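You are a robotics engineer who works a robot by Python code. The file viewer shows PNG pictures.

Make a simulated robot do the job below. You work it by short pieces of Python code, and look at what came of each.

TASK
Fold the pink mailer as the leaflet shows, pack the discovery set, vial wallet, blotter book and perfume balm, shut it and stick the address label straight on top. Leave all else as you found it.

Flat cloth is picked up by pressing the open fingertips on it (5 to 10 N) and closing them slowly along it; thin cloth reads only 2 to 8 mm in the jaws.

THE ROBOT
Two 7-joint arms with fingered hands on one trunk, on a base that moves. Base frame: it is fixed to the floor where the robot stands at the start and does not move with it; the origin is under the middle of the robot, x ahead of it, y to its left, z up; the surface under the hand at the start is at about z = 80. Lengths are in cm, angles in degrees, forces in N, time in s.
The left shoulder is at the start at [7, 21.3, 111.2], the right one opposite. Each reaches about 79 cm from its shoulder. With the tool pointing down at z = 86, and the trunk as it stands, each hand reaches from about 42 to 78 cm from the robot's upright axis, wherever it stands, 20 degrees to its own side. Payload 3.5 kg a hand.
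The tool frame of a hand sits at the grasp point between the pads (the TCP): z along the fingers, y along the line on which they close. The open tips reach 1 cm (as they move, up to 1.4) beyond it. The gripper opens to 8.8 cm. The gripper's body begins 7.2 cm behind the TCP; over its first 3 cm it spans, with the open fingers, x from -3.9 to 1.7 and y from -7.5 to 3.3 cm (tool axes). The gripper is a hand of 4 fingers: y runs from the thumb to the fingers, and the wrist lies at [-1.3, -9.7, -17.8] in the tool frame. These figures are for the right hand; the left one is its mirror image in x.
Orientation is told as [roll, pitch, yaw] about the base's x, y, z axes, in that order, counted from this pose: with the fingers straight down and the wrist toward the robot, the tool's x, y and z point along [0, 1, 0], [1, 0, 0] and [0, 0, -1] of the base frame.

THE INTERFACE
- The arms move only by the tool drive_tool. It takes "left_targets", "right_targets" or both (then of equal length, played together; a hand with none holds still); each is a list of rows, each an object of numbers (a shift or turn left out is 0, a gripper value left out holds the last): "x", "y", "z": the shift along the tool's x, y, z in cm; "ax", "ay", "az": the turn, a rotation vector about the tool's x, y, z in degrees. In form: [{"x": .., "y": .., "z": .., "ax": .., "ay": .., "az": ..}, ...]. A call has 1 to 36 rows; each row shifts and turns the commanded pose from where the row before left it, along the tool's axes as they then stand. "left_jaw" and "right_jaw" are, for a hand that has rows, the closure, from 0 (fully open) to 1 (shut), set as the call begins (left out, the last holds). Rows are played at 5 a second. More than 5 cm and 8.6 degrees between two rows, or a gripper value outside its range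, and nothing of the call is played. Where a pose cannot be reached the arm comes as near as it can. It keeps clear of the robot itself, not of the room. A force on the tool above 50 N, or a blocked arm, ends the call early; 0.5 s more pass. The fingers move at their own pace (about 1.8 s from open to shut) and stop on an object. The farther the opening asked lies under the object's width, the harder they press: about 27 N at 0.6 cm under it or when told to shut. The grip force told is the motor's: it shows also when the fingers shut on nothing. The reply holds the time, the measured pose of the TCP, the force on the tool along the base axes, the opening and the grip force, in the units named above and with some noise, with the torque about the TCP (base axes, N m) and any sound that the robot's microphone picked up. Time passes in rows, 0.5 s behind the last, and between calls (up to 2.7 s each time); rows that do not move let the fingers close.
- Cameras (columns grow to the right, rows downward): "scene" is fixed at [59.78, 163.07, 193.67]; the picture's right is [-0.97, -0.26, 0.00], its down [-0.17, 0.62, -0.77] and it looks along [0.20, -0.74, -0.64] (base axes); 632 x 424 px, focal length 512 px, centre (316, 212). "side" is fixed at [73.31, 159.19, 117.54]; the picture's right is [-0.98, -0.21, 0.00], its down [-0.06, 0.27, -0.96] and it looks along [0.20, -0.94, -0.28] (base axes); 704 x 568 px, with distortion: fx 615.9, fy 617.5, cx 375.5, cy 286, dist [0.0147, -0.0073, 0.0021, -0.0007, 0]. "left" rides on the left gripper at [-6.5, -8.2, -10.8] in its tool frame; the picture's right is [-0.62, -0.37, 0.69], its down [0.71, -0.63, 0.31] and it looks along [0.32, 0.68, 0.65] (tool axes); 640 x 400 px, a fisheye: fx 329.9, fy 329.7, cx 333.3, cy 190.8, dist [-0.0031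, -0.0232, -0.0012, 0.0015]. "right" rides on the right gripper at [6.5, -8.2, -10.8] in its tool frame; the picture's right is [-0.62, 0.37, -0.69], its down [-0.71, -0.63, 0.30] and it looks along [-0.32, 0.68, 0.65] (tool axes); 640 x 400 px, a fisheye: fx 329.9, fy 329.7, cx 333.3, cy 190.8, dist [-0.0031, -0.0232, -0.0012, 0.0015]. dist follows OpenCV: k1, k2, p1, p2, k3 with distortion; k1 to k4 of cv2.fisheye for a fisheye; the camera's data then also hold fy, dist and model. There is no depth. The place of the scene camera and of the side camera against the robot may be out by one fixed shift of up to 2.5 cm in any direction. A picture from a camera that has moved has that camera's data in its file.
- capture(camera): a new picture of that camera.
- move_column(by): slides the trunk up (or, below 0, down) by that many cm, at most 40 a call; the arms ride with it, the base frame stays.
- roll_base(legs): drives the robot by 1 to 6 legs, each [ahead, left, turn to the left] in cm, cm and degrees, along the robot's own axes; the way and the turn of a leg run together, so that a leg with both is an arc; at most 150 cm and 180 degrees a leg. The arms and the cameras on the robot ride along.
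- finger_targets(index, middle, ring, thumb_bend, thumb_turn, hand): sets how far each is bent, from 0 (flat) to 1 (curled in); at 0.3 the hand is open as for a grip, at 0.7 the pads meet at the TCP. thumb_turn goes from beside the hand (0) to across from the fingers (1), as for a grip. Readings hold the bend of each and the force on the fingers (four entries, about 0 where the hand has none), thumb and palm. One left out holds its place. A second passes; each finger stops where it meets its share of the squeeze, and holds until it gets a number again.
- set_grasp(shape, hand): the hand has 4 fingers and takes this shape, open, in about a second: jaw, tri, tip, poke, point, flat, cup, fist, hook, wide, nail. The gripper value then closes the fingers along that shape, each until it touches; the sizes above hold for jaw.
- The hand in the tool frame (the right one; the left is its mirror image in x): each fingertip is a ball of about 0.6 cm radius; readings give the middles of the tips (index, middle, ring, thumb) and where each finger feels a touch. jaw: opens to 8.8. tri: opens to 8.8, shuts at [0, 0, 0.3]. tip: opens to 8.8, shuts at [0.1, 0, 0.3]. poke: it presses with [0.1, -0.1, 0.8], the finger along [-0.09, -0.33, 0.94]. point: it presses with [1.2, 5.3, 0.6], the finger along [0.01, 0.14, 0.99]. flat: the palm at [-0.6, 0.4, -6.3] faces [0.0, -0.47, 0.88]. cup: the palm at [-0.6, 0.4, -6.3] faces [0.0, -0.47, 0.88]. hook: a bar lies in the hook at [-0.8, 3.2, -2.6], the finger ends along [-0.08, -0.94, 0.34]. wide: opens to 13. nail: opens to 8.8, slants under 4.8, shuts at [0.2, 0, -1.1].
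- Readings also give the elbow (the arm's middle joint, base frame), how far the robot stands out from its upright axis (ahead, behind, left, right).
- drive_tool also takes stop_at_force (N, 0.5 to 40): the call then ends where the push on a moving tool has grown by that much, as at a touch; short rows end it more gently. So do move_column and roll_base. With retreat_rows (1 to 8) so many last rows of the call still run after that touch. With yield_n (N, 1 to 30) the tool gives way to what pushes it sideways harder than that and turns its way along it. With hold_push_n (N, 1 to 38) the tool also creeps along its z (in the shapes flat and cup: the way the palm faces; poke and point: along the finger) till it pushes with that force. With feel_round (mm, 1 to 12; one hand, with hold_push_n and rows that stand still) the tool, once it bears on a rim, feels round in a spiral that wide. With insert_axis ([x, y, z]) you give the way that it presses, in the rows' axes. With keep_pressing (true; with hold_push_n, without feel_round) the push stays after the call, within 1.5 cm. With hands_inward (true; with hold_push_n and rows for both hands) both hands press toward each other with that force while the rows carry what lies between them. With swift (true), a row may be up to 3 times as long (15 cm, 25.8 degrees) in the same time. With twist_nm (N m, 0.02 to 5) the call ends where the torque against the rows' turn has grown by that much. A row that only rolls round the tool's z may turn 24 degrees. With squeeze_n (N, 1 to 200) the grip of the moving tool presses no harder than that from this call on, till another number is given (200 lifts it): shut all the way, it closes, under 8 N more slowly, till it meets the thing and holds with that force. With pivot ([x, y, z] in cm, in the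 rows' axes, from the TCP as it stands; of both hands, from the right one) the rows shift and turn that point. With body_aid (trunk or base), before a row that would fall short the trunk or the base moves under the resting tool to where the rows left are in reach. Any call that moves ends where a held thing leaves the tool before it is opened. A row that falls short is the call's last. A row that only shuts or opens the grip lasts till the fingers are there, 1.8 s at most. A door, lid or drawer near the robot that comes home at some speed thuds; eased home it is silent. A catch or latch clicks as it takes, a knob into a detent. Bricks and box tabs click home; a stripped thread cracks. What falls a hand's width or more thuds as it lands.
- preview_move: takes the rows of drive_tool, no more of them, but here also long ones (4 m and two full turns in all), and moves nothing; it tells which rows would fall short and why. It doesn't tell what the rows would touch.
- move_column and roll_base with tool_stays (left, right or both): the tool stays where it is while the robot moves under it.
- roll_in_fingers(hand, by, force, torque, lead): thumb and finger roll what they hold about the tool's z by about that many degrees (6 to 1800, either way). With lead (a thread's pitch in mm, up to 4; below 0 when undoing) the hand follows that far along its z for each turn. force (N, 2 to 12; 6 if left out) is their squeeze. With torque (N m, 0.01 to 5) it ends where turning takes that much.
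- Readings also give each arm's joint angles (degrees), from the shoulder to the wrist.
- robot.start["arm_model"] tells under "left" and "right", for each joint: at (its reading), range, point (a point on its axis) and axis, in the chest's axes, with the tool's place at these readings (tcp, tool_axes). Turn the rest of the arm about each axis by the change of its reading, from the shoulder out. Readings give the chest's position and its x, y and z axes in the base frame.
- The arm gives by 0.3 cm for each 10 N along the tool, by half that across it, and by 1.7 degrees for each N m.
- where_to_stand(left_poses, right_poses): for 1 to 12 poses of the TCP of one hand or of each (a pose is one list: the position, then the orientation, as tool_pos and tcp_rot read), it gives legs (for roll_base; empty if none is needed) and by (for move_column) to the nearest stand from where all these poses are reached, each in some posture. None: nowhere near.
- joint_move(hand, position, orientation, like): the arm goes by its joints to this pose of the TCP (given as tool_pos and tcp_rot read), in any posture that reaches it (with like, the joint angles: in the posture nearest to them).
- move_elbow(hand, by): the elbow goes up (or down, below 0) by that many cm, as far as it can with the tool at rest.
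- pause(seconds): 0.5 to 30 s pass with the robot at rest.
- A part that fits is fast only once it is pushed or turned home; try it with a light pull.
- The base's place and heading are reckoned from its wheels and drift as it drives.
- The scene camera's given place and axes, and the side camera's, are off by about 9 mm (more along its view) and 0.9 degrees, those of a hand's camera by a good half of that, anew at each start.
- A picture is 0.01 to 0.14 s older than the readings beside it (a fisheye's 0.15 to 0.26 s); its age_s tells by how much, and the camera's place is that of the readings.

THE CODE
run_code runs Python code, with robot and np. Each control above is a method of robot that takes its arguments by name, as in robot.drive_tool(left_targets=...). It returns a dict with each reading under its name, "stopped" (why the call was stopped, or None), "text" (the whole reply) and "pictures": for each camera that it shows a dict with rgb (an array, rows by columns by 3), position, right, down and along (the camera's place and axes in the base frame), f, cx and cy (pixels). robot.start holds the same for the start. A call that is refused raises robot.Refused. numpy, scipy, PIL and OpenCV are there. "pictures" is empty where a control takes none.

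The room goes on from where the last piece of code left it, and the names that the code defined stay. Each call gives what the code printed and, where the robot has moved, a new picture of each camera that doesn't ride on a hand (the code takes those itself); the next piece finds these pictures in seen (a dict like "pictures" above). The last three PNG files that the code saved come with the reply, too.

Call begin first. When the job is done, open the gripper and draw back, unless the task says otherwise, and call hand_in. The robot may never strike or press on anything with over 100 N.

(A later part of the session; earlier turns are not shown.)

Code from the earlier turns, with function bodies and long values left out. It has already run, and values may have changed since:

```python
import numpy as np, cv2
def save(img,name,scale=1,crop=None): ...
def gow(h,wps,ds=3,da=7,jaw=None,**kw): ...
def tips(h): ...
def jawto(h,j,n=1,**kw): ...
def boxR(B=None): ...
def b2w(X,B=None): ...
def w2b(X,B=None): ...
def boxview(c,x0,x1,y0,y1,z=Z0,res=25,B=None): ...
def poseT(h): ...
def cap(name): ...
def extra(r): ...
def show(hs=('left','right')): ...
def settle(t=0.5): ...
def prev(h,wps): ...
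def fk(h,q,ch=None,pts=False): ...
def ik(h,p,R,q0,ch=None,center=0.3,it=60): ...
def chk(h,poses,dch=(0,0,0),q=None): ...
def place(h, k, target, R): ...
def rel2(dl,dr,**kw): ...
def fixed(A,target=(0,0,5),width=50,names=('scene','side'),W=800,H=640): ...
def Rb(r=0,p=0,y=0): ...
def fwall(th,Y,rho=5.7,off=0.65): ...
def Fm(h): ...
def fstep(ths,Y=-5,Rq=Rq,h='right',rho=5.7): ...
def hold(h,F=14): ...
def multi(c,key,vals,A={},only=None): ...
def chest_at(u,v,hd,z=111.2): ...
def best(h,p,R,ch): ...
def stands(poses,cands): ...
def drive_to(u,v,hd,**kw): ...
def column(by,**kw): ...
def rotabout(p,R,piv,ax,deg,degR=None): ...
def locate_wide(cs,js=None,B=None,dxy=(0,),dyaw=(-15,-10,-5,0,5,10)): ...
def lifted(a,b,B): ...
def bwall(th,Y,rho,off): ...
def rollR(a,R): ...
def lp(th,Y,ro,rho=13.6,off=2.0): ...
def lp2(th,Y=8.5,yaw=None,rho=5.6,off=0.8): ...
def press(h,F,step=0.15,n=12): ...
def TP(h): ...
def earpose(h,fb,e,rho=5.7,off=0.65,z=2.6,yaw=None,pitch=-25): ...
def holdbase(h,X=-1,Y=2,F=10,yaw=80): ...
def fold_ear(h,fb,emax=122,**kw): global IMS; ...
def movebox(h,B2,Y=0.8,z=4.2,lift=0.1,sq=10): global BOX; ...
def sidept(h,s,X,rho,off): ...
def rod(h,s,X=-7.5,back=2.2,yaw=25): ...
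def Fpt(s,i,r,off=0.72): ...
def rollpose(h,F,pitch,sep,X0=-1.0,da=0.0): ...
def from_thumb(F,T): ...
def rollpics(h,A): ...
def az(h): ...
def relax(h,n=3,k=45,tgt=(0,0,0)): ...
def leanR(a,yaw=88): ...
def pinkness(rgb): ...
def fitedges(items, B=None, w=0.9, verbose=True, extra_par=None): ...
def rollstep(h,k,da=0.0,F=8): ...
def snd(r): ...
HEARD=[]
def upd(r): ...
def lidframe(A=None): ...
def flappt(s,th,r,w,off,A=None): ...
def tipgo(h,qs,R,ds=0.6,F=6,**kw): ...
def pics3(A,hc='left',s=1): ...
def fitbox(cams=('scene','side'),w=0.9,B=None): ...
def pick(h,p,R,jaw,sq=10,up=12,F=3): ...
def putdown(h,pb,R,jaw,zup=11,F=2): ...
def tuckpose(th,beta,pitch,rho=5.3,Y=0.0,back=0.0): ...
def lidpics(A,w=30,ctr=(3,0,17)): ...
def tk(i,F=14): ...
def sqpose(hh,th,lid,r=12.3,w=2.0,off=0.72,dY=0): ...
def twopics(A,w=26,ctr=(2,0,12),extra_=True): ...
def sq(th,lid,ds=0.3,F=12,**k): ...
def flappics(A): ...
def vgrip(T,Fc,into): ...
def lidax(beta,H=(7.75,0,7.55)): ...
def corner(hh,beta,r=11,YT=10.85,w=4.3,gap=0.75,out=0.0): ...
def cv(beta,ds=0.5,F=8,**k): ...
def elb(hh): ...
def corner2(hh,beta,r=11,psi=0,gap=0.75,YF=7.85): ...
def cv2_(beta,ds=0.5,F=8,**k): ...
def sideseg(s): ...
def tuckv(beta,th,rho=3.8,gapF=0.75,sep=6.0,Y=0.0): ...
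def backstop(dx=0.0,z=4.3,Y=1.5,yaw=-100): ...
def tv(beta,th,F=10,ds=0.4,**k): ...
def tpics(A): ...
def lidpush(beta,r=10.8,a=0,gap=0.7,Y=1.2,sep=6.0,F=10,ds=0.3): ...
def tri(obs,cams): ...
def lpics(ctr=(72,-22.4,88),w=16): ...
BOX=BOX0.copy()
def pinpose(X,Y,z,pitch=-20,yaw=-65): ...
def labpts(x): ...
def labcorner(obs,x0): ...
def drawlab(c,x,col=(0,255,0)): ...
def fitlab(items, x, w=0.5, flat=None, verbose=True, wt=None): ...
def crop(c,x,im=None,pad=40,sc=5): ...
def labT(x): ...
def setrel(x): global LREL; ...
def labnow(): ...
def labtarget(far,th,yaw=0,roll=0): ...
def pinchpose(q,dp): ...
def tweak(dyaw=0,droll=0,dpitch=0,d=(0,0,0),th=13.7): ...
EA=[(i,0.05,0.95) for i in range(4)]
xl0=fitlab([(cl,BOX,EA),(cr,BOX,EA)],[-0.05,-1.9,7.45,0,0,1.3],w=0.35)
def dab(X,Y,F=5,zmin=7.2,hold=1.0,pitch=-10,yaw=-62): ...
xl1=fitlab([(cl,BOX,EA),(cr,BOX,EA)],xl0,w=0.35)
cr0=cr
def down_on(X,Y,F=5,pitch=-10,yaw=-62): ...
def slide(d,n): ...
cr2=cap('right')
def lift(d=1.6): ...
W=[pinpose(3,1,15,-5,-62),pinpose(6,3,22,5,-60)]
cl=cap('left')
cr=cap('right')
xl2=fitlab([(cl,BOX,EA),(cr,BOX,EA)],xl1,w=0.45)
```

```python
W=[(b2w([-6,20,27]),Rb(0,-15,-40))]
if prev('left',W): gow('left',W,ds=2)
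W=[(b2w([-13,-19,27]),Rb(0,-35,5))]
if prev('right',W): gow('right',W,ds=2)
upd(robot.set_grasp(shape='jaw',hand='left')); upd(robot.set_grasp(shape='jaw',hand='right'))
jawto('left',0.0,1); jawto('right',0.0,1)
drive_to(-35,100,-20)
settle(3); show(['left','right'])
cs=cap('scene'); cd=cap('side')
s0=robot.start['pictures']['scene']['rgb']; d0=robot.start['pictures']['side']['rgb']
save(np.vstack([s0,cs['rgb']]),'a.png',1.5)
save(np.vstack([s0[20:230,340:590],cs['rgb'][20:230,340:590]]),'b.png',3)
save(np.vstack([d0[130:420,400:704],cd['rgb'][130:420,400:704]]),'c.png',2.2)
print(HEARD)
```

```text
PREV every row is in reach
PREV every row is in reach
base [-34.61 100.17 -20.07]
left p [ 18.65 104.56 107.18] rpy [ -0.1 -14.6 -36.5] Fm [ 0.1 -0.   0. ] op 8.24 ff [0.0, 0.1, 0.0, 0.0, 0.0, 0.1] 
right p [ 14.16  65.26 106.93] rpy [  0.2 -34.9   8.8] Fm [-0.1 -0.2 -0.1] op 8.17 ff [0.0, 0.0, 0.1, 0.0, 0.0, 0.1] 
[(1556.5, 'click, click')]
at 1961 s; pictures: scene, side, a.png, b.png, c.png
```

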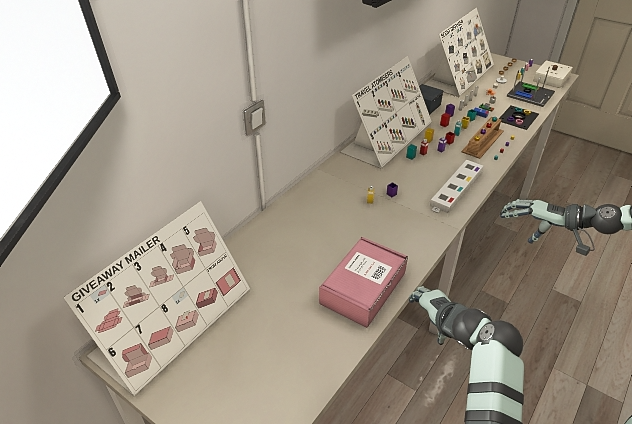

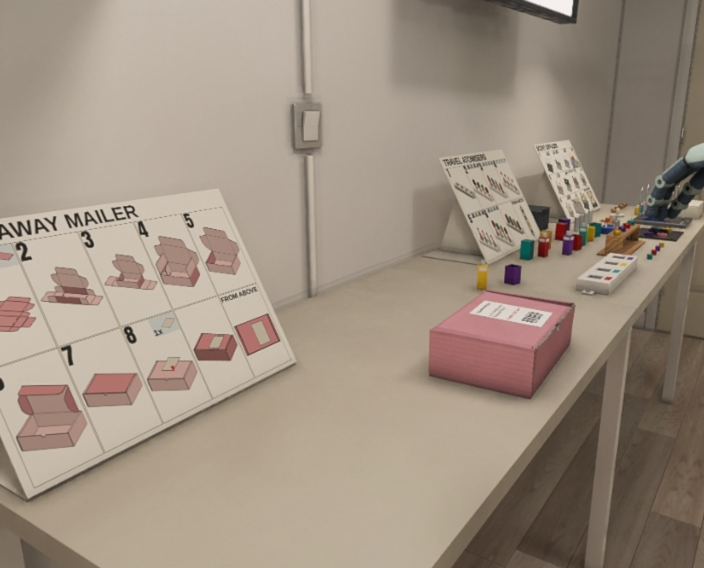

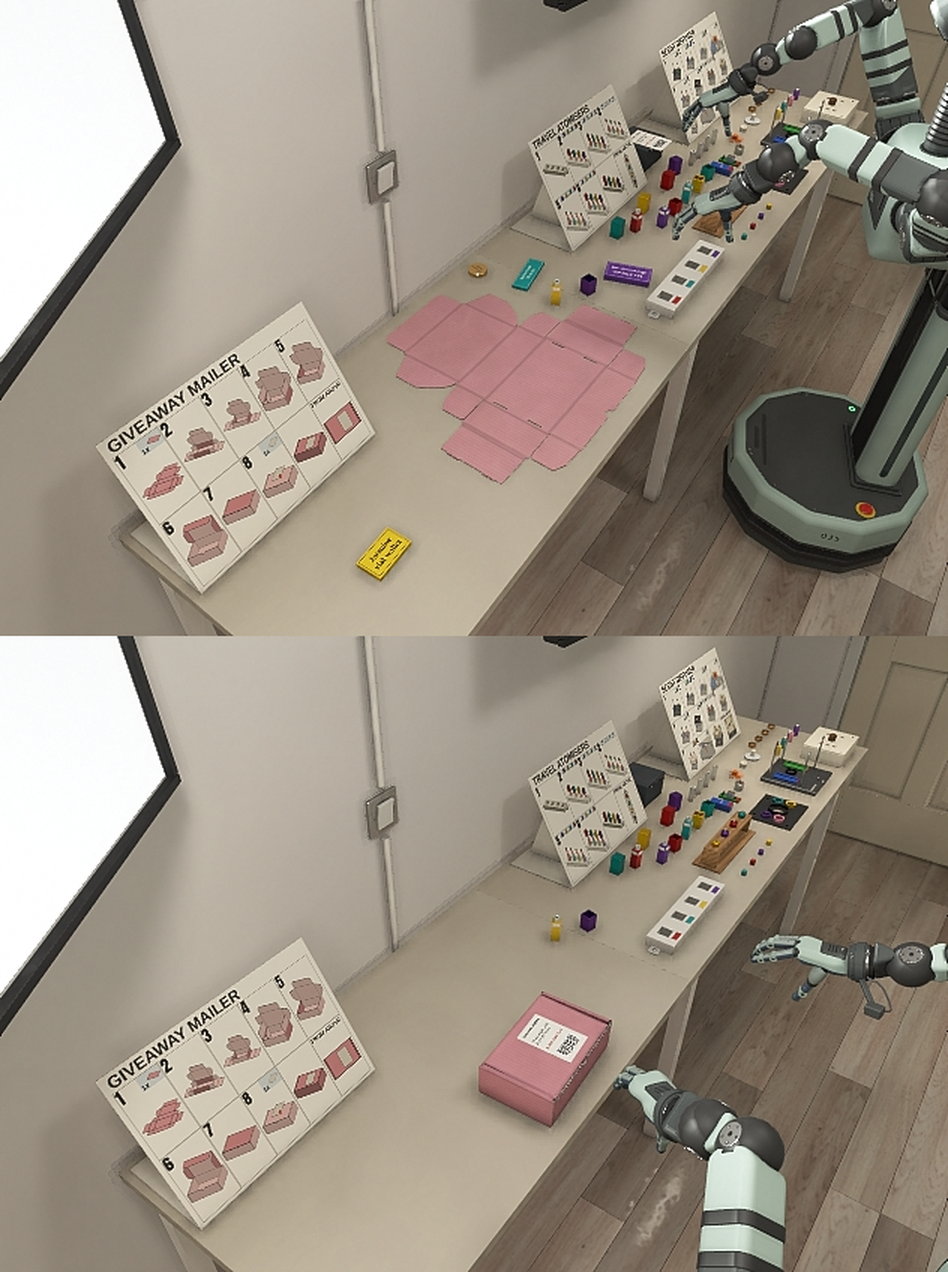

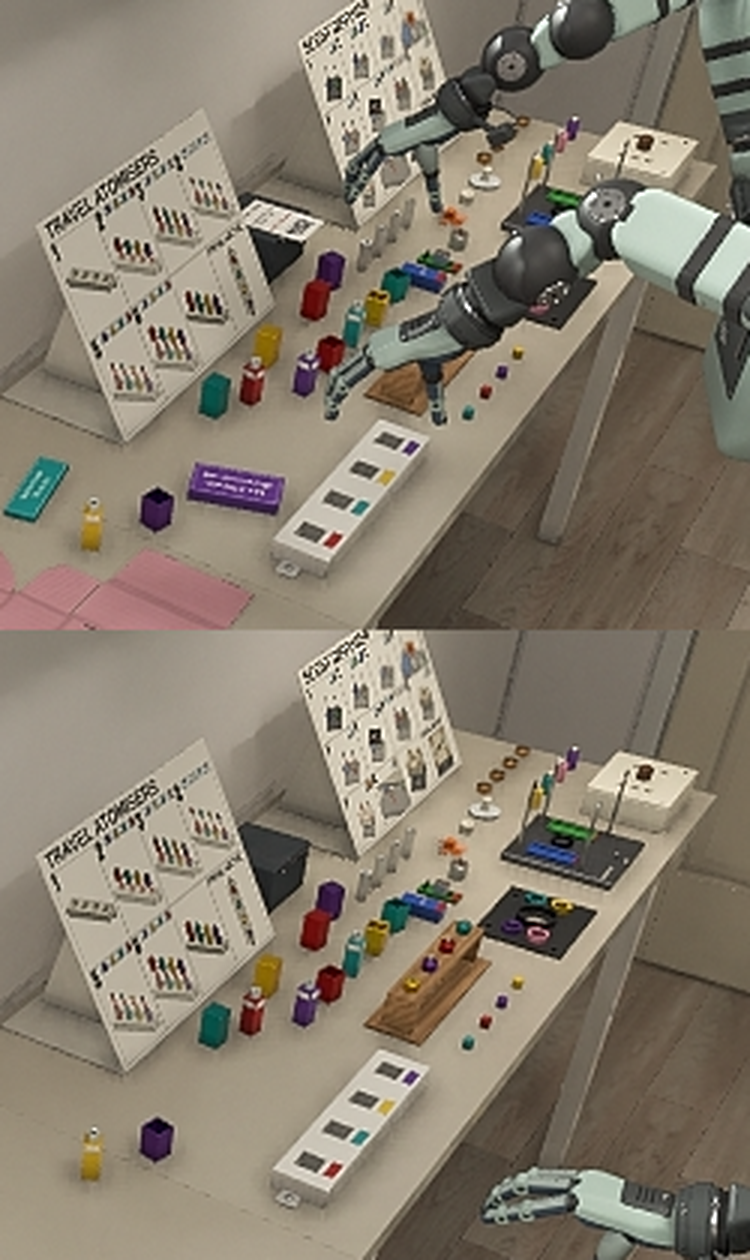

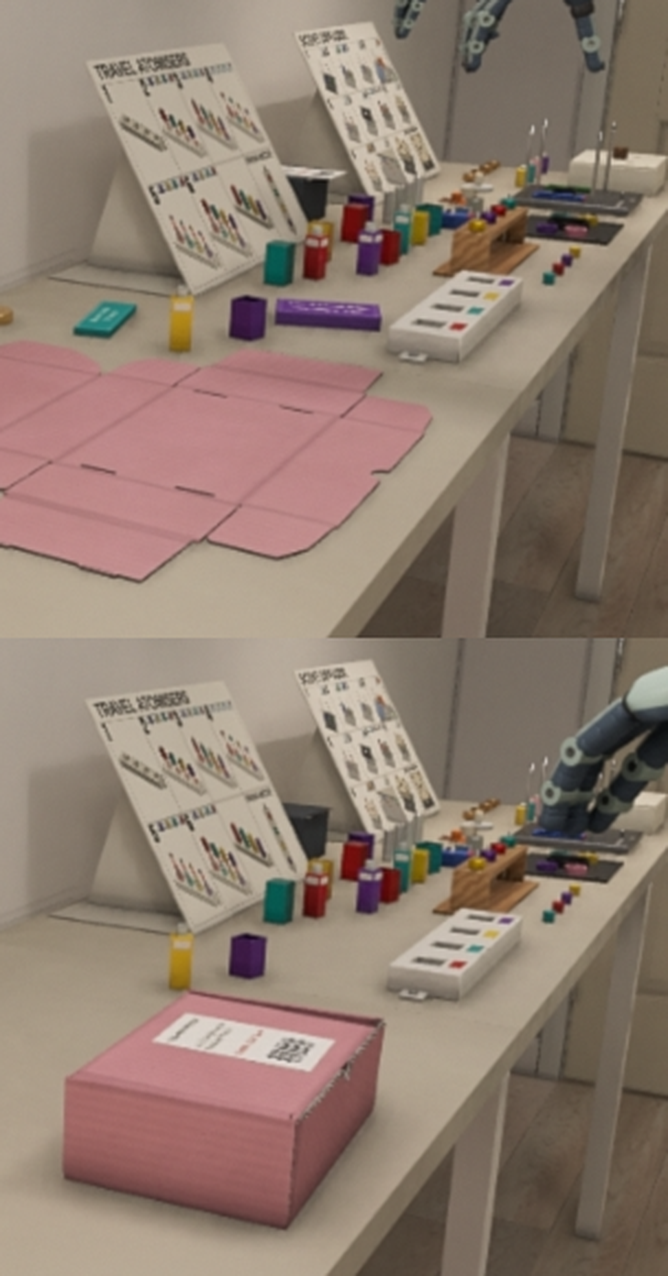

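Request:
hand_in()

```text
Handed in.
```

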